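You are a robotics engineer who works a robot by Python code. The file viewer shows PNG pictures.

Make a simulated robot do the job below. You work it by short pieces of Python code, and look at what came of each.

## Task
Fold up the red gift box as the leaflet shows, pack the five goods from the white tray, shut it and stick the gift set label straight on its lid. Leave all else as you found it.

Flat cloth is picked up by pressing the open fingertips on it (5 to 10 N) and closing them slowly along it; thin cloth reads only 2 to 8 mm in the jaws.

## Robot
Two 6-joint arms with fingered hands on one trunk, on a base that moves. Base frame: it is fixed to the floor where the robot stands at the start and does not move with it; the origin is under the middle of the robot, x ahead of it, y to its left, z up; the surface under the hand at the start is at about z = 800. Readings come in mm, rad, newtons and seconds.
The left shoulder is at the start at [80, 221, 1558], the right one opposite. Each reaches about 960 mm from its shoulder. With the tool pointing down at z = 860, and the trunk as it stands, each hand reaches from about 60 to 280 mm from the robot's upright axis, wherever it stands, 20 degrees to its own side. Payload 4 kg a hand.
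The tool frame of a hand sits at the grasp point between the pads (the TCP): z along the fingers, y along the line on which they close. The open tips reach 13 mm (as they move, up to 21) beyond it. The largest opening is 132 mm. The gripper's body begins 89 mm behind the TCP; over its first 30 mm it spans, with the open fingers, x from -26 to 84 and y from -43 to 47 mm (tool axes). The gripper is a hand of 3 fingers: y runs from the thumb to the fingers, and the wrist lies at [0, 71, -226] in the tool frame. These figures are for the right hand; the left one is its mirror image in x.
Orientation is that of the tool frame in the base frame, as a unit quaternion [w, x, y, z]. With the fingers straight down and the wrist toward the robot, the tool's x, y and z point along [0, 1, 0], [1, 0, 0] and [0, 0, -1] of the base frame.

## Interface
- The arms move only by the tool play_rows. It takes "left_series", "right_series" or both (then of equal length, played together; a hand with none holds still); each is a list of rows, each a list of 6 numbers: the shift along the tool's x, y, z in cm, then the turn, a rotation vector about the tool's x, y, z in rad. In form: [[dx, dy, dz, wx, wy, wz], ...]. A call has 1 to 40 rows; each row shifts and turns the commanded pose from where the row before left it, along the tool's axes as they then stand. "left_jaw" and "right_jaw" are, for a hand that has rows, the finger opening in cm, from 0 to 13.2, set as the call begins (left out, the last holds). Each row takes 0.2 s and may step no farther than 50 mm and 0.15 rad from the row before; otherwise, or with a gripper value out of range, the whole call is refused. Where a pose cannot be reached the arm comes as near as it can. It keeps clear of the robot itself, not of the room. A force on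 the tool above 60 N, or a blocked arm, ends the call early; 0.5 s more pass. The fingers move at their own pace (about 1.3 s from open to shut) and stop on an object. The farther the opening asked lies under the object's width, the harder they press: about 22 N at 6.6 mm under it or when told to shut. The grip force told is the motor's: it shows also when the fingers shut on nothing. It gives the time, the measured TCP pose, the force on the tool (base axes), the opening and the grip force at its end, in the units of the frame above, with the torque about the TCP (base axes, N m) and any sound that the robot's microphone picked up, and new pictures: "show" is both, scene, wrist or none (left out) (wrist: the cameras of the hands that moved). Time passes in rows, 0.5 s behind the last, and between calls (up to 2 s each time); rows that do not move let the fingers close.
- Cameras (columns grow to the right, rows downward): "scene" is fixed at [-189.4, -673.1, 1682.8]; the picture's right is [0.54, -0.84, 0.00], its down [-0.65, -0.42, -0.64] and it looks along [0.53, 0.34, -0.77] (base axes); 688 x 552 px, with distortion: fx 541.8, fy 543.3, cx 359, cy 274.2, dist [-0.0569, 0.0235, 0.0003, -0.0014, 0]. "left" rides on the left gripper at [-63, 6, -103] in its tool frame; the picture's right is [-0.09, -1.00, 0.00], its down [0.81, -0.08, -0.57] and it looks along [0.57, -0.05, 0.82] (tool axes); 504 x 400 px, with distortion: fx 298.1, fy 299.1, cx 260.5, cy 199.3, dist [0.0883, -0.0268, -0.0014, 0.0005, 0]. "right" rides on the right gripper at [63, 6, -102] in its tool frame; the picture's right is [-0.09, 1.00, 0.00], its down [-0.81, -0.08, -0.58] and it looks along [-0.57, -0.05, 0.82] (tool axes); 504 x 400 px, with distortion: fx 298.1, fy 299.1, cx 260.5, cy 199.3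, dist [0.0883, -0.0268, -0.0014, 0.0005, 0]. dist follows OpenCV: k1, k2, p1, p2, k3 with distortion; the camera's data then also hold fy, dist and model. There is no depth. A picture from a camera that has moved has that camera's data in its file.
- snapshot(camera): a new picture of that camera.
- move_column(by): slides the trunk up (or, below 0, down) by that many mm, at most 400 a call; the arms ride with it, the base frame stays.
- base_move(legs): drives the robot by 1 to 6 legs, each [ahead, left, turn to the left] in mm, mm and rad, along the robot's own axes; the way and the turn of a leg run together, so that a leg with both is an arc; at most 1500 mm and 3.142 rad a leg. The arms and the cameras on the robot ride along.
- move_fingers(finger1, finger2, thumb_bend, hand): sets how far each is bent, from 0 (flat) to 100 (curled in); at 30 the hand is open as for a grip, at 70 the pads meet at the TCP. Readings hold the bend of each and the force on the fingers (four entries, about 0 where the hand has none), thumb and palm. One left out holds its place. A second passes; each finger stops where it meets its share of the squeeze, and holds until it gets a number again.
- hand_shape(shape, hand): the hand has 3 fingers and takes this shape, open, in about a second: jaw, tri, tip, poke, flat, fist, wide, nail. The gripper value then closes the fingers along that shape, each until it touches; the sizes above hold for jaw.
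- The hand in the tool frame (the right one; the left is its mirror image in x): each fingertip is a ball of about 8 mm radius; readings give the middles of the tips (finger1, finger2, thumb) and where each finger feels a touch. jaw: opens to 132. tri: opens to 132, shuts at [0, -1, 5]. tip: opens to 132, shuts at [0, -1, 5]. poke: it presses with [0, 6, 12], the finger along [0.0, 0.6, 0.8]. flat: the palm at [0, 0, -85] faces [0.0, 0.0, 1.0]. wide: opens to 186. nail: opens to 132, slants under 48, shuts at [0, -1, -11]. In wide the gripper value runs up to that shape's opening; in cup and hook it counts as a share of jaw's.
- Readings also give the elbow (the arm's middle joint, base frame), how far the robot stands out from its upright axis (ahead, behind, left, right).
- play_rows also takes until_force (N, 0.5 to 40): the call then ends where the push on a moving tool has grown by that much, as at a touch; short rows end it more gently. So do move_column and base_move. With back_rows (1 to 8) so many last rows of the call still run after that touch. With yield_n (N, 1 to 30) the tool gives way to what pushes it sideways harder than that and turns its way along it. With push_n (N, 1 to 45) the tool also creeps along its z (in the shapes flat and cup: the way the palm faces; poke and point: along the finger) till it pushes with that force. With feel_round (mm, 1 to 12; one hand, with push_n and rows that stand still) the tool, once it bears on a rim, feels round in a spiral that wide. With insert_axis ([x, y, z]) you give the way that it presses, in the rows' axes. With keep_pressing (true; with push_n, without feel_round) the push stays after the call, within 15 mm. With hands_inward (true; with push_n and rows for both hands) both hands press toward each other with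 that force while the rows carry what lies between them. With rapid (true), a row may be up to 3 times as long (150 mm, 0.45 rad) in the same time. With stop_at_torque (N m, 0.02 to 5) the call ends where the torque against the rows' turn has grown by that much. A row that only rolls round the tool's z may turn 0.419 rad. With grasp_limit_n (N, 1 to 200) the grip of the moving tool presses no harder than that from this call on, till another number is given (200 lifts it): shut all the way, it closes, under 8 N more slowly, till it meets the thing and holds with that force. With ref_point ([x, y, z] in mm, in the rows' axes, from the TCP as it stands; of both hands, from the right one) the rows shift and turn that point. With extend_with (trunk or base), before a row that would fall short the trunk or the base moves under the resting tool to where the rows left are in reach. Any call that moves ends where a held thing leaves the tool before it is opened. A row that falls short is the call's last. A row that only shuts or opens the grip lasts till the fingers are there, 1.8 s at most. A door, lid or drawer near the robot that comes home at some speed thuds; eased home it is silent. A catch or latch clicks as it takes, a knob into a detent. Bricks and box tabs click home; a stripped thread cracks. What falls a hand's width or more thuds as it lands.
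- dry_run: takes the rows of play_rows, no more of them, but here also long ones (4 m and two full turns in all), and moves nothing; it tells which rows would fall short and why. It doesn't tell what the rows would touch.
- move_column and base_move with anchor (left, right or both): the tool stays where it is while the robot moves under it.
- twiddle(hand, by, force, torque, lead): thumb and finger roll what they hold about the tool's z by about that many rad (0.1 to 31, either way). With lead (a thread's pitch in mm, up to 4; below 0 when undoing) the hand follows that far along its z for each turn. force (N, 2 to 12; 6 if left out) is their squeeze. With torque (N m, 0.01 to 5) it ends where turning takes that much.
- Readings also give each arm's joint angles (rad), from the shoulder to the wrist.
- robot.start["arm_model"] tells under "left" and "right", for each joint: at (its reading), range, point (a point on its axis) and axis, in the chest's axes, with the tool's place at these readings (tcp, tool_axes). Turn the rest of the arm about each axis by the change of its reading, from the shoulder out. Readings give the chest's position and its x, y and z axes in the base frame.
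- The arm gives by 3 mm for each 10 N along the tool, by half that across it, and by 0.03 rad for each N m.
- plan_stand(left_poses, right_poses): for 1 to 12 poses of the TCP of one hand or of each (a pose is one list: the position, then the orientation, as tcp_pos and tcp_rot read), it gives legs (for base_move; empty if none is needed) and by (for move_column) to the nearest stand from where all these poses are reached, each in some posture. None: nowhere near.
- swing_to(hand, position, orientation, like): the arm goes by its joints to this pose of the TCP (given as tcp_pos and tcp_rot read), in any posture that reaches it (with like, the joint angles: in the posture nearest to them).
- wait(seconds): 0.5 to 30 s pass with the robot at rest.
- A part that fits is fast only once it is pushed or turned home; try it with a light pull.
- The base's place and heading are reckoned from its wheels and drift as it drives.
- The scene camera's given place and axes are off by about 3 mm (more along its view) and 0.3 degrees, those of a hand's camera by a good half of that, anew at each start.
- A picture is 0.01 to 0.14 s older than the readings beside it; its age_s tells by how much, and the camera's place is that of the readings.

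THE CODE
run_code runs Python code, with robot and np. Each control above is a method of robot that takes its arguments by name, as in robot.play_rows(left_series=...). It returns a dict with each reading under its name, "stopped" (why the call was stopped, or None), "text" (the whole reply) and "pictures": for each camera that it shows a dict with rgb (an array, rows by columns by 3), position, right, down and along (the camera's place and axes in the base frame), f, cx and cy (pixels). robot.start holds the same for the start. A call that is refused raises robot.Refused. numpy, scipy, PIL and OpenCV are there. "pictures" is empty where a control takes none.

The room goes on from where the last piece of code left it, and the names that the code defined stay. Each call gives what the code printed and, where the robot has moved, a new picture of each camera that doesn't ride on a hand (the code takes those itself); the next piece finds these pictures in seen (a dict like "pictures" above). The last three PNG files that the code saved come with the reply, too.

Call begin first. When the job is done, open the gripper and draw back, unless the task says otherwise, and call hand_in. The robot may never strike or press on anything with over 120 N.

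Request:
begin()

```text
The code runs in /workdir/runs/start0.
t: 0.0
left_tcp_pos: [612.4, 356.5, 971.9]
left_tcp_rot: [0.0, 0.707, 0.707, 0.0]
left_wrist_force: [-0.3, 0.1, 0.5]
left_torque: [0.02, 0.0, 0.01]
left_finger_gap: 132.0
left_finger_force: 0.1
left_shape: jaw
left_bend: [30.0, 30.0, 30.0]
left_finger forces: [0.0, 0.0, 0.0, 0.0, 0.1, 0.0]
left_fingertips: [[-12.3, 73.8, 5.5], [12.0, 74.7, 4.6], [0.3, -75.2, 3.5]]
left_joint angles: [0.223, 0.782, 0.0, 0.545, -0.157, -2.005, -0.237]
left_elbow: [363.5, 286.4, 1317.1]
right_tcp_pos: [599.8, -222.0, 941.2]
right_tcp_rot: [-0.001, 0.707, 0.707, 0.0]
right_wrist_force: [0.3, -0.7, 0.5]
right_torque: [-0.03, 0.0, -0.03]
right_finger_gap: 131.8
right_finger_force: 0.0
right_shape: jaw
right_bend: [30.0, 30.0, 30.0]
right_finger forces: [0.1, 0.1, 0.1, 0.0, 0.1, 0.0]
right_fingertips: [[11.7, 74.7, 4.7], [-11.4, 74.4, 4.9], [-0.1, -75.6, 4.3]]
right_joint angles: [0.0, 0.675, 0.0, 0.653, 0.0, -2.025, 0.0]
right_elbow: [344.1, -217.6, 1290.0]
trunk travel left (down, up): [-811.0, 29.0]
robot x, y, heading: [2.7, -1.1, 0.004]
stands out: [744.0, 290.0, 404.0, 292.0]
chest position: [6.0, 0.6, 1558.4]
chest axes: [[1.0, 0.0, -0.0037], [0.0, 1.0, -0.0004], [0.0037, 0.0004, 1.0]]
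at 0 s; pictures: scene
```

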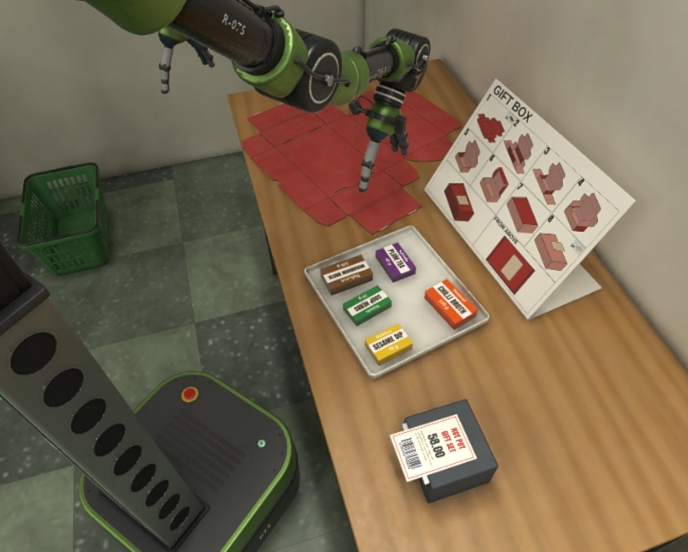

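```python
from PIL import Image
import cv2, json
print(robot.start.keys())
print(robot.start['arm_model'])
def save(p,name,scale=1):
    im=Image.fromarray(p['rgb'])
    if scale!=1: im=im.resize((int(im.width*scale),int(im.height*scale)),Image.LANCZOS)
    im.save(name)
r=robot.snapshot(camera='left'); print(r.keys()); L=r['pictures']['left']; save(L,'l.png',2)
r=robot.snapshot(camera='right'); R=r['pictures']['right']; save(R,'r.png',2)
r=robot.snapshot(camera='scene'); S=r['pictures']['scene']; save(S,'s.png',2)
print({k:v for k,v in L.items() if k!='rgb'})
print({k:v for k,v in S.items() if k!='rgb'})
```

```text
dict_keys(['stopped', 'text', 't', 'left_tcp_pos', 'left_tcp_rot', 'left_wrist_force', 'left_torque', 'left_finger_gap', 'left_finger_force', 'left_shape', 'left_bend', 'left_finger forces', 'left_fingertips', 'left_joint angles', 'left_elbow', 'right_tcp_pos', 'right_tcp_rot', 'right_wrist_force', 'right_torque', 'right_finger_gap', 'right_finger_force', 'right_shape', 'right_bend', 'right_finger forces', 'right_fingertips', 'right_joint angles', 'right_elbow', 'trunk travel left (down, up)', 'robot x, y, heading', 'stands out', 'chest position', 'chest axes', 'pictures', 'arm_model'])
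{'left': {'at': [0.2227, 0.78208, 0.0, 0.54454, -0.15656, -2.00538, -0.23824], 'range': [[-1.8675, 1.8675], [-1.15192, 2.16421], [0.0, 0.0], [0.03491, 2.56563], [-2.86234, 2.86234], [-2.00713, 2.00713], [-3.00197, 3.00197]], 'point': [[73.9, 220.2, 104.1], [74.3, 220.3, 0.5], [151.9, 237.8, -79.0], [359.2, 284.7, -237.7], [454.0, 306.1, -300.7], [674.3, 356.0, -356.1], [629.6, 356.0, -410.0]], 'axis': [[-0.0037, -0.0004, 1.0], [0.2209, -0.9753, 0.0004], [0.0, 0.0, 0.0], [0.2209, -0.9753, 0.0004], [-0.9472, -0.2144, 0.2383], [0.1819, -0.9716, -0.151], [0.6382, -0.0001, 0.7698]], 'slides': [False, False, False, False, False, False, False], 'tcp': [605.0, 356.0, -582.1], 'tool_axes': [[-0.0003, 1.0, 0.0004], [1.0, 0.0003, 0.0059], [0.0059, 0.0004, -1.0]]}, 'right': {'at': [0.00017, 0.67597, 0.0, 0.65223, 0.0, -2.02388, 0.0], 'range': [[-1.8675, 1.8675], [-1.15192, 2.16421], [0.0, 0.0], [0.03491, 2.56563], [-2.86234, 2.86234], [-2.00713, 2.00713], [-3.00197, 3.00197]], 'point': [[73.9, -221.4, 103.9], [74.3, -221.4, 0.3], [145.0, -221.4, -87.2], [339.5, -221.3, -267.5], [436.9, -221.3, -330.2], [662.8, -221.3, -385.3], [618.2, -221.3, -439.2]], 'axis': [[0.0037, 0.0004, -1.0], [-0.0001, -1.0, -0.0004], [0.0, 0.0, 0.0], [-0.0001, -1.0, -0.0004], [0.9716, 0.0, -0.2366], [-0.0001, -1.0, -0.0003], [-0.6381, 0.0003, -0.77]], 'slides': [False, False, False, False, False, False, False], 'tcp': [593.5, -221.2, -611.3], 'tool_axes': [[0.0001, 1.0, 0.0003], [1.0, -0.0001, 0.0061], [0.0061, 0.0003, -1.0]]}}
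dict_keys(['stopped', 'text', 'taken', 'pictures'])
{'position': array([ 617.1,  294.4, 1073.7]), 'right': array([-0.9957, -0.0931,  0.0023]), 'down': array([-0.0749,  0.8146,  0.5751]), 'along': array([-0.0554,  0.5725, -0.818 ]), 'f': 298.1, 'cx': 260.5, 'cy': 199.3, 'fy': 299.1, 'dist': array([ 0.0883, -0.0268, -0.0014,  0.0005,  0.    ]), 'model': 'radial', 'age_s': 0.037}
{'position': array([-189.4, -673.1, 1682.8]), 'right': array([ 0.5428, -0.8399,  0.    ]), 'down': array([-0.6488, -0.4193, -0.635 ]), 'along': array([ 0.5333,  0.3446, -0.7725]), 'f': 541.8, 'cx': 359.0, 'cy': 274.2, 'fy': 543.3, 'dist': array([-0.0569,  0.0235,  0.0003, -0.0014,  0.    ]), 'model': 'radial', 'age_s': 0.087}
at 0 s; pictures: l.png, r.png, s.png
```

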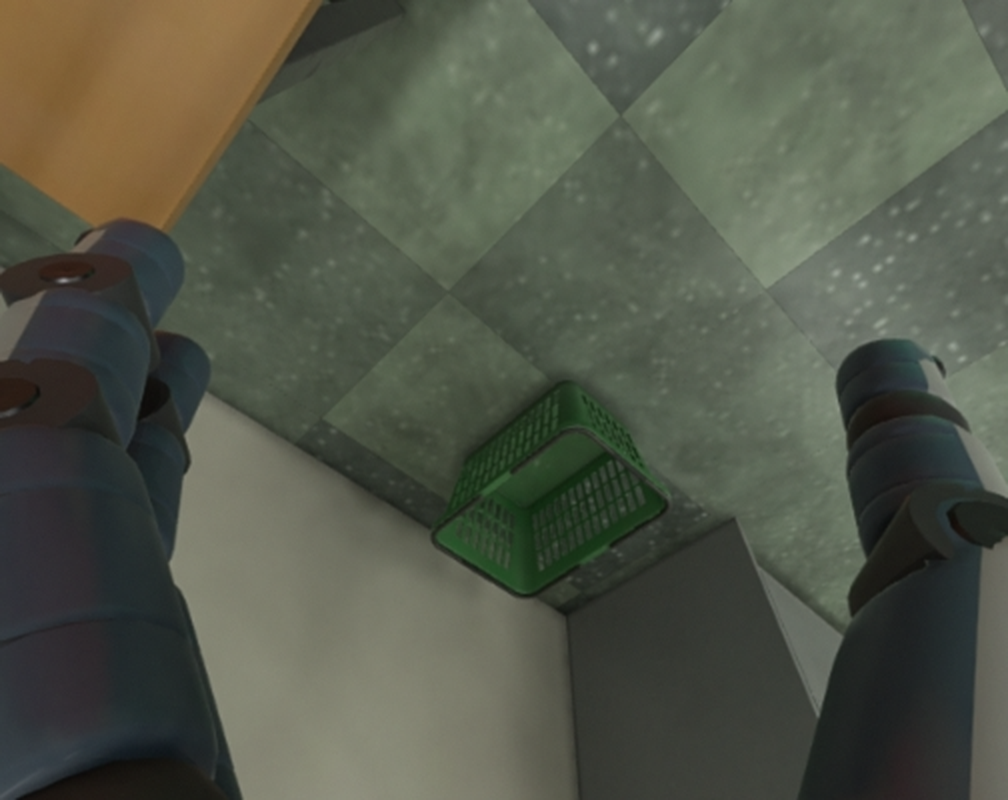

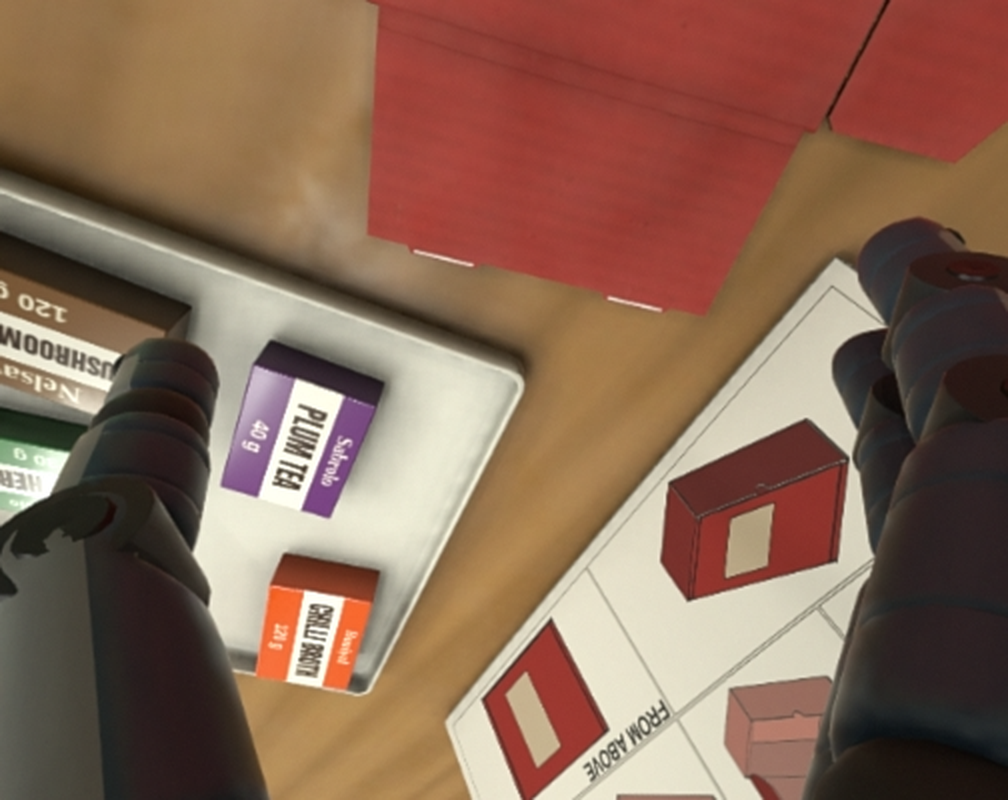

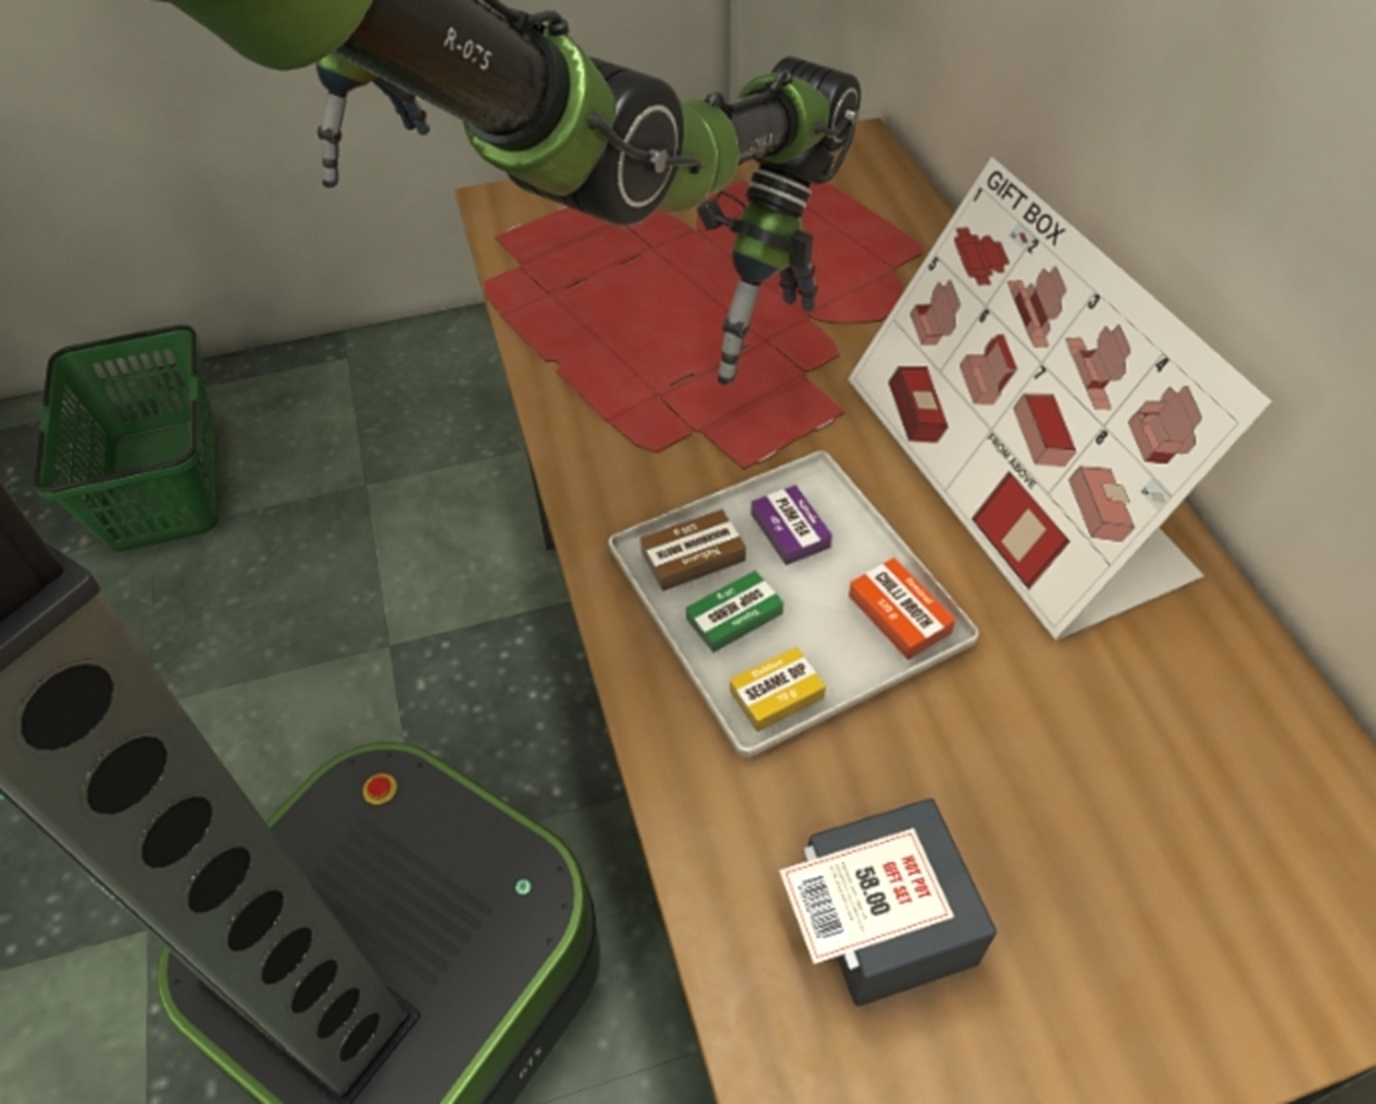

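```python
from scipy.spatial.transform import Rotation as Rot
import time
def K_of(p):
    return np.array([[p['f'],0,p['cx']],[0,p.get('fy',p['f']),p['cy']],[0,0,1.]])
def Rc(p): return np.array([p['right'],p['down'],p['along']],float)
def ray(p,u,v):
    n=cv2.undistortPoints(np.array([[[u,v]]],float),K_of(p),np.array(p['dist'],float))[0,0]
    d=Rc(p).T@np.array([n[0],n[1],1.]); return d/np.linalg.norm(d)
def onz(p,u,v,z=800):
    d=ray(p,u,v); o=np.array(p['position'],float); return o+d*(z-o[2])/d[2]
def proj(p,P):
    P=np.atleast_2d(np.array(P,float)); Q=(P-np.array(p['position']))@Rc(p).T
    z=Q[:,2].copy(); bad=z<1; z[bad]=1
    x=Q[:,0]/z;y=Q[:,1]/z; k1,k2,p1,p2,k3=p['dist']; r2=x*x+y*y
    g=1+k1*r2+k2*r2*r2+k3*r2**3
    xd=x*g+2*p1*x*y+p2*(r2+2*x*x); yd=y*g+p1*(r2+2*y*y)+2*p2*x*y
    uv=np.stack([p['f']*xd+p['cx'],p.get('fy',p['f'])*yd+p['cy']],1)
    uv[bad|(r2>2.0)]=-1000
    return uv
def tri(obs):
    A=np.zeros((3,3));b=np.zeros(3);rs=[]
    for p,u,v in obs:
        d=ray(p,u,v);o=np.array(p['position'],float);M=np.eye(3)-np.outer(d,d);A+=M;b+=M@o;rs.append((M,o))
    X=np.linalg.solve(A,b); return X,[round(float(np.linalg.norm(M@(X-o))),1) for M,o in rs]
for name,uv in dict(tabFL=(228,95),tabFR=(358,551),tabBL=(440,59),tray1=(305,268),tray2=(411,226),tray3=(489,317),tray4=(374,377),leafL=(424,190),leafR=(529,319),lab=(440,450)).items():
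    print(name,onz(S,*uv).round())
def ortho(p,O,ex,ey,xr,yr,res=1.0,grid=50):
    # image: columns along ex, rows along -ey
    xs=np.arange(xr[0],xr[1],res); ys=np.arange(yr[1],yr[0],-res)
    X,Y=np.meshgrid(xs,ys)
    P=np.array(O,float)+X.reshape(-1,1)*np.array(ex)+Y.reshape(-1,1)*np.array(ey)
    uv=proj(p,P).astype(np.float32)
    im=cv2.remap(p['rgb'],uv[:,0].reshape(X.shape),uv[:,1].reshape(X.shape),cv2.INTER_CUBIC)
    im=np.ascontiguousarray(im)
    if grid:
        for x in np.arange(np.ceil(xr[0]/grid)*grid,xr[1],grid):
            c=int(round((x-xr[0])/res))
            cv2.putText(im,str(int(x)),(c+2,12),cv2.FONT_HERSHEY_SIMPLEX,0.4,(0,255,255),1)
            for y in np.arange(np.ceil(yr[0]/grid)*grid,yr[1],grid):
                r=int(round((yr[1]-y)/res)); cv2.drawMarker(im,(c,r),(0,255,255),cv2.MARKER_CROSS,7,1)
        for y in np.arange(np.ceil(yr[0]/grid)*grid,yr[1],grid):
            r=int(round((yr[1]-y)/res)); cv2.putText(im,str(int(y)),(2,r-2),cv2.FONT_HERSHEY_SIMPLEX,0.4,(0,255,255),1)
    return im
Image.fromarray(ortho(S,[0,0,800],[0,-1,0],[1,0,0],(-600,1000),(-100,1400),1.25,100)).save('top.png')
Image.fromarray(S['rgb'][70:330,415:645]).resize((1150,1300),Image.LANCZOS).save('leaf.png')
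```

```text
tabFL [781. 410. 800.]
tabFR [ -31. -569.  800.]
tabBL [1301.  -17.  800.]
tray1 [ 372. -173.  800.]
tray2 [ 603. -302.  800.]
tray3 [ 468. -556.  800.]
tray4 [ 231. -434.  800.]
leafL [ 727. -269.  800.]
leafR [ 507. -626.  800.]
lab [ 174. -600.  800.]
at 0 s; pictures: top.png, leaf.png
```

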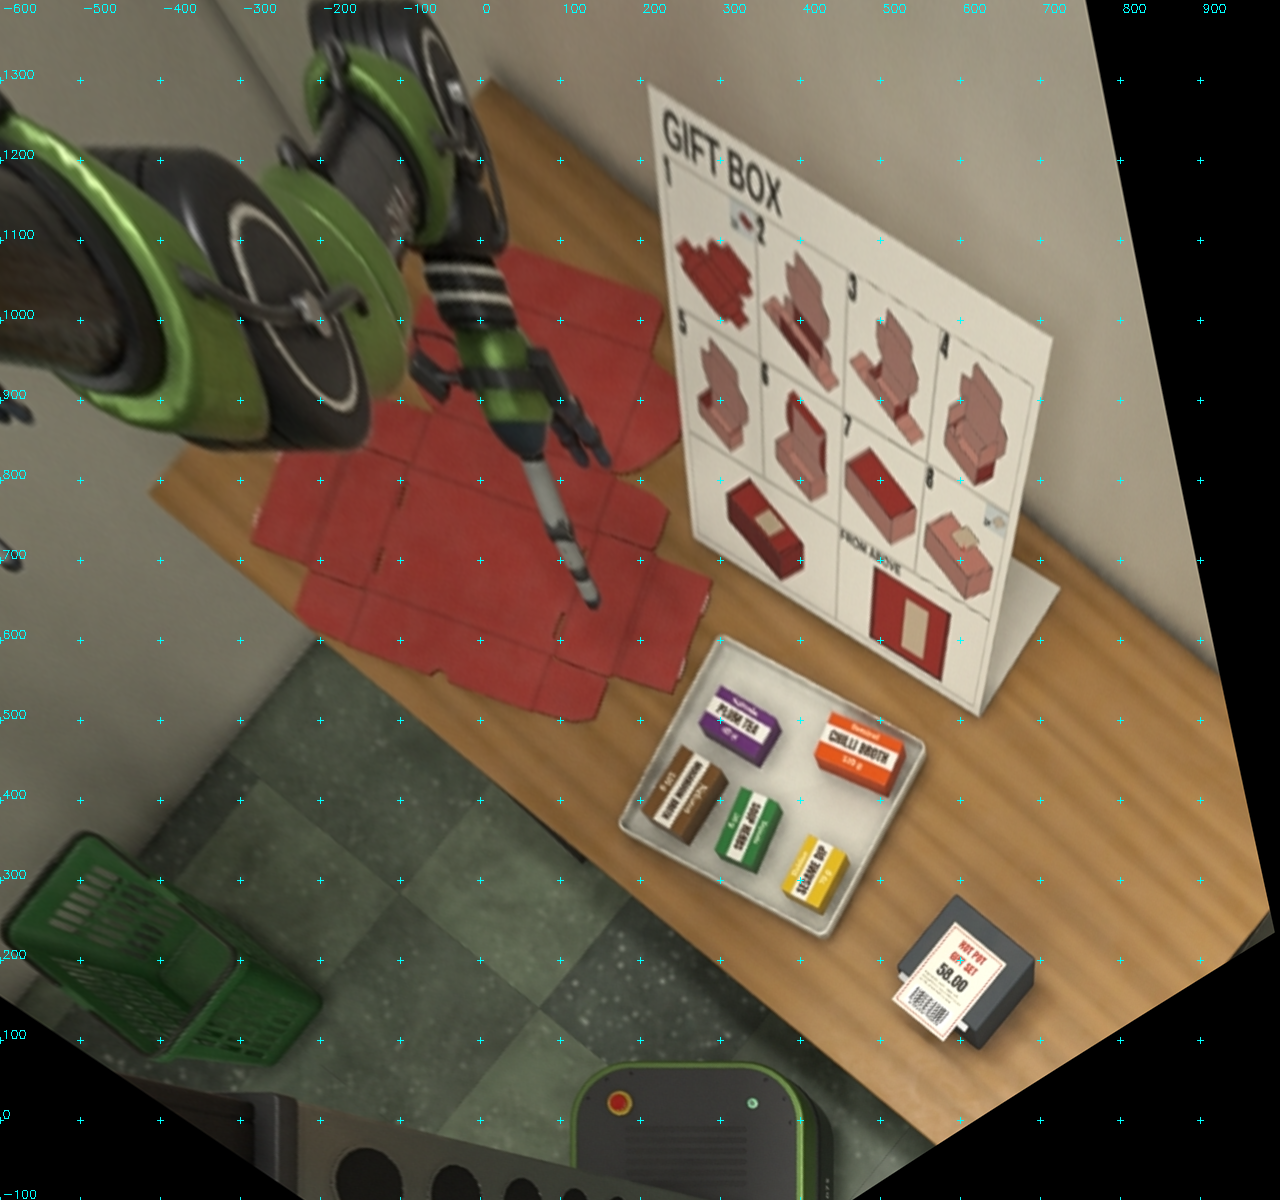

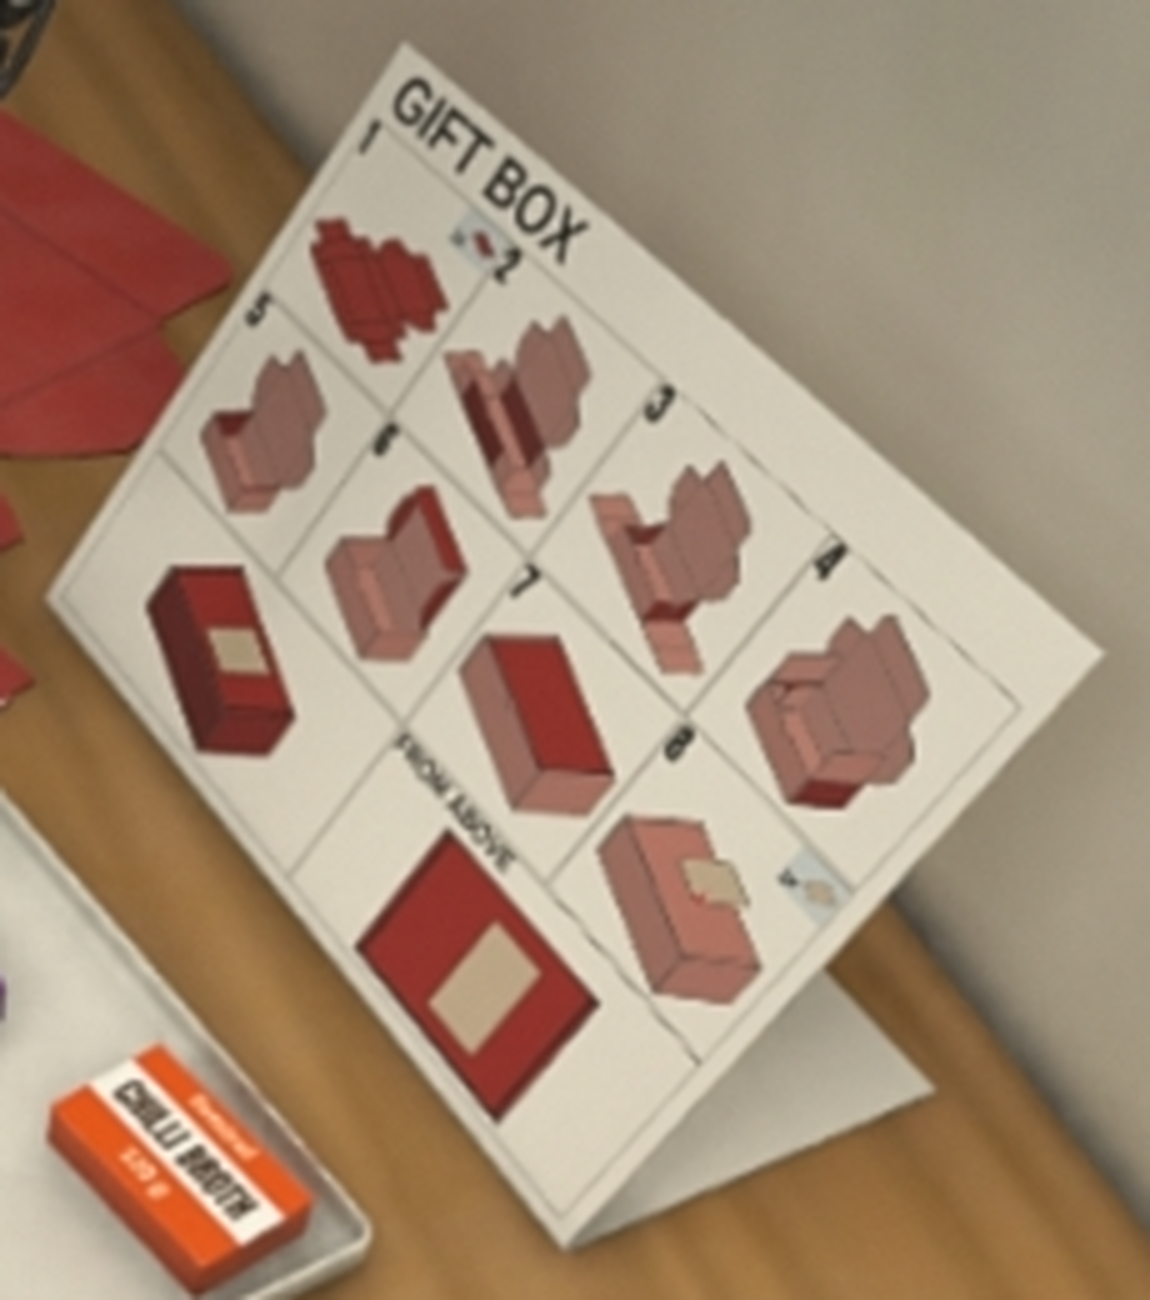

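```python
from scipy.optimize import least_squares
AM=robot.start['arm_model']
IDX=[0,1,3,4,5,6]
def q2R(q): return Rot.from_quat([q[1],q[2],q[3],q[0]]).as_matrix()
def R2q(R):
    x,y,z,w=Rot.from_matrix(R).as_quat(); return [float(w),float(x),float(y),float(z)]
def rv(v):
    v=np.asarray(v,float); return cv2.Rodrigues(v)[0]
def unit(v):
    v=np.array(v,float); return v/np.linalg.norm(v)
_M={}
for h in ('left','right'):
    m=AM[h]; T=np.array(m['tool_axes']).T; U,_,Vt=np.linalg.svd(T)
    _M[h]=dict(at=np.array(m['at'])[IDX],pt=np.array(m['point'])[IDX],ax=np.array([unit(m['axis'][i]) for i in IDX]),rng=np.array(m['range'])[IDX],tcp=np.array(m['tcp']),R=U@Vt)
def fk(h,q,pts=False):
    m=_M[h]; R=np.eye(3); t=np.zeros(3); P=[]
    for i in range(6):
        P.append(R@m['pt'][i]+t)
        Ri=rv(m['ax'][i]*(q[i]-m['at'][i])); ti=m['pt'][i]-Ri@m['pt'][i]
        t=R@ti+t; R=R@Ri
    if pts: return R@m['tcp']+t,R@m['R'],np.array(P)
    return R@m['tcp']+t,R@m['R']
ST=dict(robot.start)
def upd(r):
    for k,v in r.items():
        if k!='pictures': ST[k]=v
    return r
def chest(): return np.array(ST['chest position'],float),np.array(ST['chest axes'],float).T
def curq(h): return np.array(ST[h+'_joint angles'])[IDX]
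def pose(h): return np.array(ST[h+'_tcp_pos'],float),q2R(ST[h+'_tcp_rot'])
def ik(h,p,R,q0=None,ch=None):
    c,C=ch if ch is not None else chest(); pl=C.T@(np.array(p)-c); Rl=C.T@R
    lo,hi=_M[h]['rng'].T
    if q0 is None: q0=curq(h)
    def f(q):
        a,B=fk(h,q); return np.r_[(a-pl)/200,cv2.Rodrigues(B@Rl.T)[0].ravel()]
    s=least_squares(f,np.clip(q0,lo+1e-3,hi-1e-3),bounds=(lo,hi),max_nfev=60,xtol=1e-5,ftol=1e-6)
    return s.x,float(np.linalg.norm(s.fun))
for h in ('left','right'):
    c,C=chest(); a,B,P=fk(h,curq(h),True); print(c+C@a,pose(h)[0]); 
    print('joint pts in tool',((P-a)@B).round()); 
    print('last axis in tool',B.T@_M[h]['ax'][5])
print(robot.start['text'][:1500])
print([m for m in dir(robot) if not m.startswith('_')])
```

```text
[608.97683416 356.78428658 973.97324576] [612.4 356.5 971.9]
joint pts in tool [[-134. -527. -690.]
 [-134. -527. -586.]
 [ -71. -244. -346.]
 [ -49. -149. -282.]
 [   0.   71. -226.]
 [   0.   26. -172.]]
last axis in tool [ 3.63657122e-04  6.43260381e-01 -7.65647406e-01]
[ 596.65562914 -220.75667154  944.76457958] [ 599.8 -222.   941.2]
joint pts in tool [[  -0. -516. -718.]
 [  -0. -516. -614.]
 [  -0. -252. -345.]
 [  -0. -155. -282.]
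 [  -0.   71. -226.]
 [  -0.   26. -172.]]
last axis in tool [ 1.14512541e-04 -6.41750250e-01  7.66913687e-01]
t: 0.0
left_tcp_pos: [612.4, 356.5, 971.9]
left_tcp_rot: [0.0, 0.707, 0.707, 0.0]
left_wrist_force: [-0.3, 0.1, 0.5]
left_torque: [0.02, 0.0, 0.01]
left_finger_gap: 132.0
left_finger_force: 0.1
left_shape: jaw
left_bend: [30.0, 30.0, 30.0]
left_finger forces: [0.0, 0.0, 0.0, 0.0, 0.1, 0.0]
left_fingertips: [[-12.3, 73.8, 5.5], [12.0, 74.7, 4.6], [0.3, -75.2, 3.5]]
left_joint angles: [0.223, 0.782, 0.0, 0.545, -0.157, -2.005, -0.237]
left_elbow: [363.5, 286.4, 1317.1]
right_tcp_pos: [599.8, -222.0, 941.2]
right_tcp_rot: [-0.001, 0.707, 0.707, 0.0]
right_wrist_force: [0.3, -0.7, 0.5]
right_torque: [-0.03, 0.0, -0.03]
right_finger_gap: 131.8
right_finger_force: 0.0
right_shape: jaw
right_bend: [30.0, 30.0, 30.0]
right_finger forces: [0.1, 0.1, 0.1, 0.0, 0.1, 0.0]
right_fingertips: [[11.7, 74.7, 4.7], [-11.4, 74.4, 4.9], [-0.1, -75.6, 4.3]]
right_joint angles: [0.0, 0.675, 0.0, 0.653, 0.0, -2.025, 0.0]
right_elbow: [344.1, -217.6, 1290.0]
trunk travel left (down, up): [-811.0, 29.0]
robot x, y, heading: [2.7, -1.1, 0.004]
stands out: [744.0, 290.0, 404.0, 292.0]
chest position: [6.0, 0.6, 1558.4]
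chest axes: [[1.0, 0.0, -0.0037], [0.0, 1.0, -0.0004], [0.0037, 0.0004, 1.0]]
['Refused', 'start']
at 0 s; pictures: none, as the robot has not moved
```

```python
CAM={}
for h,p in (('left',L),('right',R)):
    t,Rt=pose(h); CAM[h]=(Rt.T@(np.array(p['position'])-t),Rt.T@Rc(p).T)
    print(CAM[h])
def tool_for_cam(h,cpos,target,roll):
    a=unit(np.array(target)-cpos); r0=unit(np.cross(a,[0,0,1.])) if abs(a[2])<0.999 else np.array([0,-1.,0]); d0=np.cross(a,r0)
    Rcam=np.stack([r0,d0,a],1)@rv([0,0,roll])
    Rt=Rcam@CAM[h][1].T; return np.array(cpos)-Rt@CAM[h][0],Rt
# leaflet corners
A=onz(S,424,190);B=onz(S,529,319); e=unit(B-A); n=np.array([-e[1],e[0],0]); print(e,n,np.linalg.norm(B-A))
for P0,uv in ((A,(496,78.5)),(B,(635.5,201))):
    d=ray(S,*uv);o=np.array(S['position']); s=((P0-o)@e)/(d@e); print(o+s*d)
```

```text
(array([ -62.1,    4.7, -101.8]), array([[-0.0931,  0.8146,  0.5725],
       [-0.9957, -0.0749, -0.0554],
       [-0.0023, -0.5751,  0.818 ]]))
(array([  64.64746609,    5.85253391, -104.21704743]), array([[-0.09269835, -0.81308441, -0.57475577],
       [ 0.99569835, -0.07671559, -0.05184423],
       [-0.00193946, -0.57714269,  0.81676201]]))
[-5.24542270e-01 -8.51384406e-01 -2.71172401e-16] [ 0.85138441 -0.52454227  0.        ] 419.2419186767345
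[ 856.09617785 -348.24483515 1060.21142287]
[ 634.23534957 -703.97901822 1058.1868281 ]
at 0 s; pictures: none, as the robot has not moved
```

```python
LEAF=np.array([A,B,[634.2,-704,1058.2],[856.1,-348.2,1060.2]])
lc=LEAF.mean(0); up=unit(LEAF[3]+LEAF[2]-LEAF[0]-LEAF[1]); ln=np.cross(e,up); print(lc,up,ln)
for dist in (300,380):
  for roll in np.arange(-180,180,30):
    p,Rt=tool_for_cam('right',lc+ln*dist,lc,np.radians(roll))
    q,err=ik('right',p,Rt)
    print(dist,roll,p.round(),Rt[:,2].round(2),q.round(2),round(err,3))
```

```text
[ 681.07548205 -486.62447038  929.6       ] [ 0.42754346 -0.26340431  0.86476862] [-0.73625051  0.45360769  0.50217053]
300 -180 [ 547. -404. 1013.] [ 0.35 -0.22 -0.91] [ 0.17  0.12  1.63 -0.82 -1.59 -1.21] 0.0
300 -150 [ 550. -402. 1013.] [ 0.54  0.01 -0.84] [ 0.33  0.09  1.71 -0.42 -1.63 -1.01] 0.0
300 -120 [ 552. -400. 1016.] [ 0.74  0.13 -0.66] [ 0.5   0.04  1.73  0.01 -1.58 -0.8 ] 0.0
300 -90 [ 554. -400. 1019.] [ 0.9   0.12 -0.41] [ 0.63 -0.03  1.68  0.43 -1.43 -0.63] 0.0
300 -60 [ 555. -402. 1022.] [ 0.99 -0.02 -0.16] [ 0.7  -0.1   1.58  0.86 -1.22 -0.54] 0.0
300 -30 [ 555. -405. 1024.] [ 0.97 -0.25  0.02] [ 0.66 -0.15  1.45  1.36 -0.97 -0.55] 0.0
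300 0 [ 554. -408. 1025.] [ 0.85 -0.52  0.09] [ 0.49 -0.16  1.32  2.08 -0.74 -0.77] 0.0
300 30 [ 551. -411. 1024.] [ 0.66 -0.75  0.02] [ 0.3  -0.14  1.25  2.86 -0.71 -1.06] 0.062
300 60 [ 549. -412. 1022.] [ 0.46 -0.87 -0.16] [ 0.04 -0.05  1.21 -2.48 -0.91 -1.48] 0.0
300 90 [ 547. -412. 1019.] [ 0.3  -0.86 -0.41] [-0.05  0.02  1.26 -1.98 -1.13 -1.52] 0.0
300 120 [ 546. -410. 1016.] [ 0.22 -0.72 -0.66] [-0.04  0.08  1.38 -1.58 -1.32 -1.46] 0.0
300 150 [ 546. -408. 1013.] [ 0.24 -0.49 -0.84] [ 0.04  0.11  1.51 -1.21 -1.47 -1.36] 0.0
380 -180 [ 488. -368. 1053.] [ 0.35 -0.22 -0.91] [ 0.1  -0.03  1.93 -0.85 -1.74 -1.26] 0.0
380 -150 [ 491. -365. 1054.] [ 0.54  0.01 -0.84] [ 0.29 -0.06  2.01 -0.43 -1.78 -1.02] 0.0
380 -120 [ 493. -364. 1056.] [ 0.74  0.13 -0.66] [ 0.48 -0.12  2.03  0.01 -1.71 -0.78] 0.0
380 -90 [ 495. -364. 1059.] [ 0.9   0.12 -0.41] [ 0.65 -0.21  1.98  0.43 -1.54 -0.6 ] 0.0
380 -60 [ 496. -366. 1062.] [ 0.99 -0.02 -0.16] [ 0.73 -0.29  1.88  0.84 -1.31 -0.49] 0.0
380 -30 [ 496. -368. 1064.] [ 0.97 -0.25  0.02] [ 0.69 -0.36  1.75  1.3  -1.02 -0.46] 0.0
380 0 [ 495. -372. 1065.] [ 0.85 -0.52  0.09] [ 0.47 -0.38  1.63  2.01 -0.69 -0.67] 0.0
380 30 [ 492. -374. 1064.] [ 0.66 -0.75  0.02] [ 0.26 -0.36  1.57  2.86 -0.61 -1.05] 0.088
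380 60 [ 490. -376. 1062.] [ 0.46 -0.87 -0.16] [-0.09 -0.26  1.53 -2.3  -0.91 -1.7 ] 0.0
380 90 [ 488. -376. 1059.] [ 0.3  -0.86 -0.41] [-0.18 -0.16  1.58 -1.88 -1.2  -1.7 ] 0.0
380 120 [ 487. -374. 1056.] [ 0.22 -0.72 -0.66] [-0.16 -0.09  1.68 -1.55 -1.43 -1.6 ] 0.0
380 150 [ 487. -371. 1054.] [ 0.24 -0.49 -0.84] [-0.06 -0.04  1.81 -1.22 -1.61 -1.46] 0.0
at 0 s; pictures: none, as the robot has not moved
```

```python
CMD={h:pose(h) for h in ('left','right')}
def sync(h=None):
    for k in ([h] if h else ['left','right']): CMD[k]=pose(k)
def interp(a,b,n):
    w=Rot.from_matrix(a[1].T@b[1]).as_rotvec()
    return [(a[0]+(b[0]-a[0])*i/n, a[1]@rv(w*i/n)) for i in range(1,n+1)]
def nsteps(a,b,st,ang):
    return max(1,int(np.ceil(max(np.linalg.norm(b[0]-a[0])/st,np.linalg.norm(Rot.from_matrix(a[1].T@b[1]).as_rotvec())/ang)-1e-9)))
def torows(a,ps):
    rows=[]
    for b in ps:
        rows.append([float(x) for x in np.r_[a[1].T@(b[0]-a[0])/10,Rot.from_matrix(a[1].T@b[1]).as_rotvec()]]); a=b
    return rows
def brief(r,hands=('left','right')):
    s='t=%.1f stop=%s'%(r['t'],r['stopped'])
    for h in hands:
        p,Rt=pose(h); s+='\n %s p=%s dcmd=%s dang=%.3f F=%s gap=%s ff=%s'%(h[0],p.round(1),(p-CMD[h][0]).round(1),np.linalg.norm(Rot.from_matrix(CMD[h][1].T@Rt).as_rotvec()),ST[h+'_wrist_force'],ST[h+'_finger_gap'],ST[h+'_finger forces'])
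    known=set(robot.start.keys())
    for k,v in r.items():
        if k not in known: s+='\n  %s: %s'%(k,v)
    keys=[k+':' for k in r.keys()]
    for l in r['text'].split('\n'):
        if not any(l.startswith(k) for k in keys) and l.strip(): s+='\n  | '+l
    print(s)
def play(left=None,right=None,lj=None,rj=None,quiet=False,**kw):
    # left/right: lists of absolute poses, one per row
    n=max(len(left or []),len(right or [])); paths={}
    for h,ps in (('left',left),('right',right)):
        if ps: paths[h]=list(ps)+[ps[-1]]*(n-len(ps))
    i=0
    while i<n:
        a=dict(kw)
        for h,ps in paths.items():
            a[h+'_series']=torows(CMD[h],ps[i:i+40])
        if lj is not None: a['left_jaw']=lj/10
        if rj is not None: a['right_jaw']=rj/10
        r=upd(robot.play_rows(**a))
        for h,ps in paths.items(): CMD[h]=ps[min(i+40,n)-1]
        i+=40
        if r['stopped']: break
    if not quiet or r['stopped']: brief(r,tuple(paths))
    if r['stopped']:
        for h in paths: sync(h)
    return r
def path(h,wps,st=30,ang=0.12,start=None):
    a=start or CMD[h]; out=[]
    for b in wps:
        b=(np.array(b[0],float),b[1] if b[1] is not None else a[1]); out+=interp(a,b,nsteps(a,b,st,ang)); a=b
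    return out
def check(h,ps,verbose=True,q0=None):
    q=curq(h) if q0 is None else q0; worst=0; jump=0; marg=9
    for p,Rt in ps:
        q2,err=ik(h,p,Rt,q); jump=max(jump,abs(q2-q).max()); q=q2; worst=max(worst,err)
        lo,hi=_M[h]['rng'].T; marg=min(marg,(q-lo).min(),(hi-q).min())
    if verbose: print(h,'check err %.3f jump %.2f margin %.2f'%(worst,jump,marg),q.round(2))
    return worst,jump,marg,q
def go(h,*wps,st=30,ang=0.12,jaw=None,force=False,**kw):
    ps=path(h,wps,st,ang)
    w,j,m,q=check(h,ps,False)
    if (w>0.03 or j>0.7) and not force: raise Exception('unreachable %s %s %s %s'%(w,j,m,q))
    return play(**{h:ps,h[0]+'j':jaw},**kw)
def snap(c,name=None,scale=2):
    p=robot.snapshot(camera=c)['pictures'][c]
    if name: save(p,name,scale)
    return p
p,Rt=tool_for_cam('right',lc+ln*330,lc,np.radians(-180))
go('right',([560,-250,1020],None),(p,Rt))
r=upd(robot.hand_shape(shape='wide',hand='right')); brief(r)
P1=snap('right','r.png',2.5)
```

```text
Traceback (most recent call last):
  File "code6", line 68, in <module>
    go('right',([560,-250,1020],None),(p,Rt))
    ~~^^^^^^^^^^^^^^^^^^^^^^^^^^^^^^^^^^^^^^^
  File "code6", line 61, in go
    if (w>0.03 or j>0.7) and not force: raise Exception('unreachable %s %s %s %s'%(w,j,m,q))
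                                        ^^^^^^^^^^^^^^^^^^^^^^^^^^^^^^^^^^^^^^^^^^^^^^^^^^^^
Exception: unreachable 0.7029741913244657 0.2992431561728987 4.85722573273506e-17 [ 0.05456588  0.9510258   0.03491    -0.9218226  -1.68850575 -0.66795872]
at 0 s; pictures: none, as the robot has not moved
```

```python
SEEDS=[np.array(s) for s in ([0.2,0.2,1.5,0,-1.5,0],[0.2,0.2,1.5,-1,-1.5,-1.5],[0.2,0.2,1.5,1,-1.5,1.5],[0.2,0.2,1.5,0,-1,2.5],[0.2,0.2,1.5,0,-1,-2.5],[0.2,0.2,1.5,1.5,-1,-1.5],[0.2,0.2,1.5,-1.5,-1,1.5],[0.2,0.2,1.5,0,0.7,0],[0.2,0.2,1.5,0,0.7,2.5],[0.2,0.2,1.5,0,0.7,-2.5],[0.2,0.2,1.5,2.3,-1,0],[0.2,0.2,1.5,-2.3,-1,0])]
def ikall(h,p,R,ch=None):
    out=[]
    for s in [curq(h)]+SEEDS:
        q,err=ik(h,p,R,s,ch)
        if err<0.005 and not any(abs(q-o).max()<0.05 for o in out): out.append(q)
    return out
def fkw(h,q):
    c,C=chest(); a,B=fk(h,q); return c+C@a,C@B
def jpath(h,p,R,q1=None,st=35,ang=0.12,start=None,q0=None):
    a0=start or CMD[h]
    q0,_=ik(h,*a0,q0)
    if q1 is None:
        sol=ikall(h,p,R)
        if not sol: raise Exception('no ik')
        q1=min(sol,key=lambda q:abs(q-q0).sum())
    n=max(2,int(abs(q1-q0).max()/0.1))
    while True:
        ps=[fkw(h,q0+(q1-q0)*i/n) for i in range(1,n)]+[(np.array(p,float),R)]
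        if all(nsteps(a,b,st,ang)==1 for a,b in zip([a0]+ps[:-1],ps)): break
        n+=1
        if n>200: raise Exception('jpath')
    print(h,'jpath n',n,'q',q0.round(2),'->',q1.round(2),'zmin %.0f'%min(x[0][2] for x in ps))
    return ps
ps=jpath('right',p,Rt); print([x[0].round().tolist() for x in ps])
play(right=ps)
r=upd(robot.hand_shape(shape='wide',hand='right')); brief(r)
P1=snap('right','r.png',2.5)
```

```text
right jpath n 12 q [ 0.    0.71  0.58 -0.   -1.99 -0.  ] -> [ 0.14  0.06  1.75 -0.83 -1.64 -1.23] zmin 934
[[607.0, -235.0, 936.0], [611.0, -249.0, 934.0], [613.0, -262.0, 934.0], [613.0, -276.0, 937.0], [611.0, -290.0, 941.0], [606.0, -304.0, 948.0], [598.0, -318.0, 956.0], [588.0, -333.0, 967.0], [576.0, -347.0, 979.0], [562.0, -362.0, 993.0], [545.0, -376.0, 1009.0], [525.0, -391.0, 1028.0]]
t=3.0 stop=None
 r p=[ 524.8 -389.9 1030.5] dcmd=[-0.5  0.8  2.9] dang=0.004 F=[0.0, 0.4, -0.4] gap=131.8 ff=[0.0, 0.0, 0.0, 0.1, 0.0, 0.0]
  right joints allow a turn about the tool's z of: [0.698, -1.571]
t=3.9 stop=None
 l p=[611.4 356.6 971.6] dcmd=[-1.   0.1 -0.3] dang=0.003 F=[0.2, -0.4, -0.1] gap=132.0 ff=[0.0, 0.0, 0.0, 0.0, 0.0, 0.0]
 r p=[ 524.8 -390.5 1029.4] dcmd=[-0.5  0.2  1.8] dang=0.004 F=[0.1, -0.1, 0.5] gap=185.3 ff=[0.1, 0.0, 0.0, 0.0, 0.0, 0.0]
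at 4 s; pictures: scene, r.png
```

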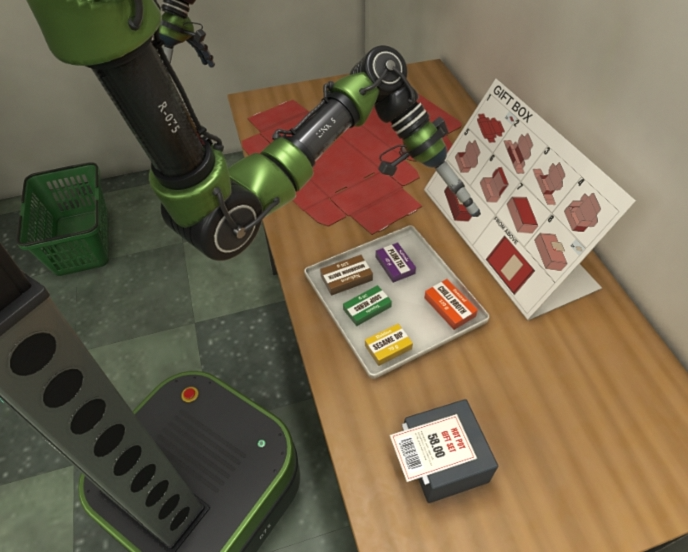

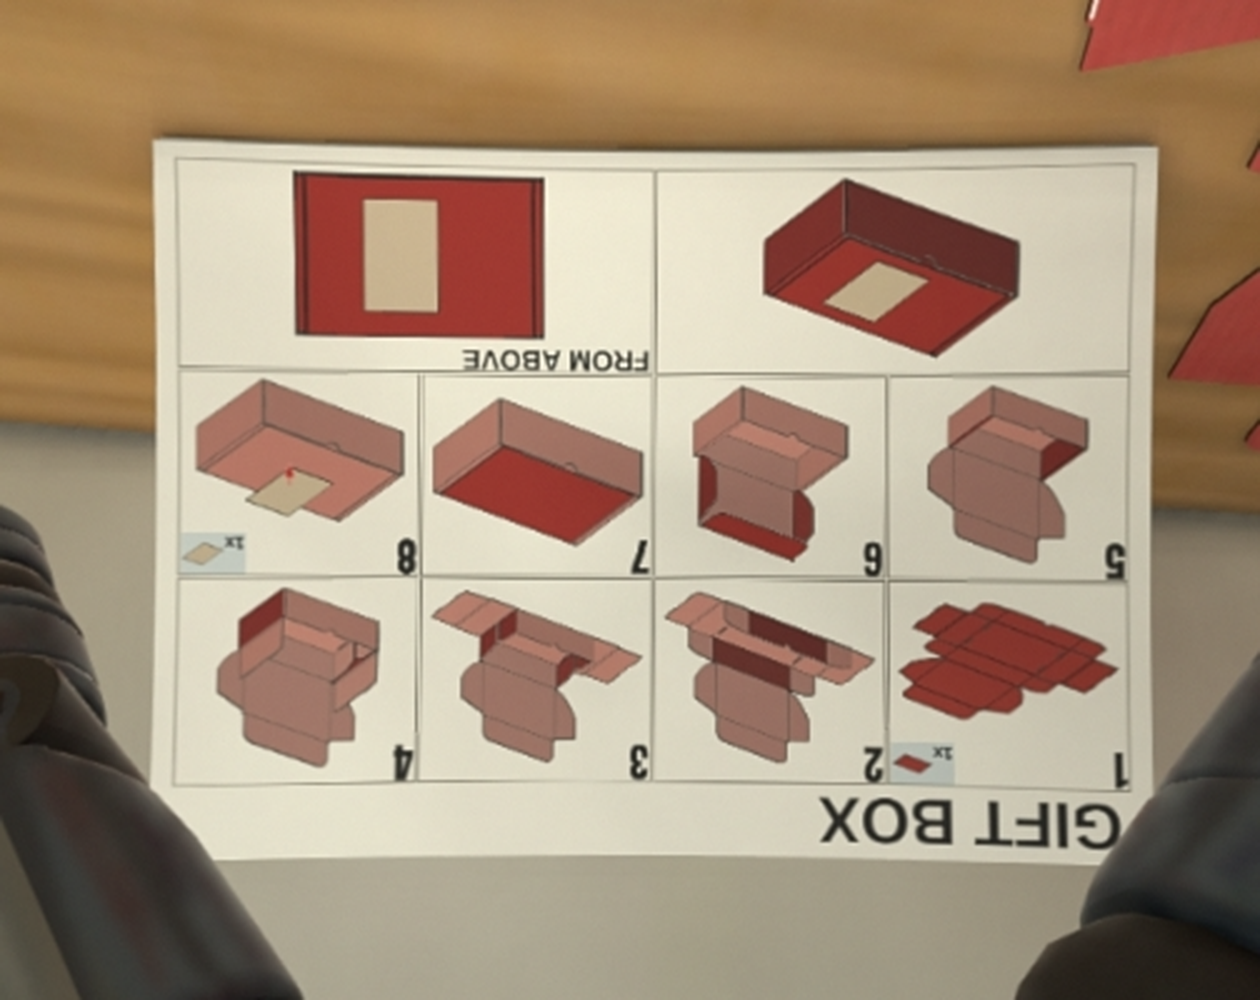

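```python
ims=[]
for off in (-90,90):
    tgt=lc+e*off+up*10
    p,Rt=tool_for_cam('right',tgt+ln*210,tgt,np.radians(-180))
    go('right',(p,Rt))
    robot.wait(seconds=0.5)
    Pp=snap('right'); ims.append(Pp)
    Image.fromarray(Pp['rgb'][::-1,::-1]).resize((1512,1200),Image.LANCZOS).save('leaf%d.png'%len(ims))
```

```text
t=6.1 stop=None
 r p=[ 664.4 -369.6  977.7] dcmd=[-0.7  1.5  1.7] dang=0.004 F=[0.6, 0.6, 0.7] gap=185.7 ff=[0.0, 0.0, 0.0, 0.0, 0.0, 0.0]
  right joints allow a turn about the tool's z of: [4.363, -1.745]
t=8.8 stop=None
 r p=[ 568.7 -522.1  979.1] dcmd=[-2.   2.3  3.1] dang=0.004 F=[0.0, -0.1, -0.2] gap=185.7 ff=[0.0, 0.0, 0.0, 0.1, 0.0, 0.0]
  right joints allow a turn about the tool's z of: [4.712, -1.396]
at 9 s; pictures: scene, leaf1.png, leaf2.png
```

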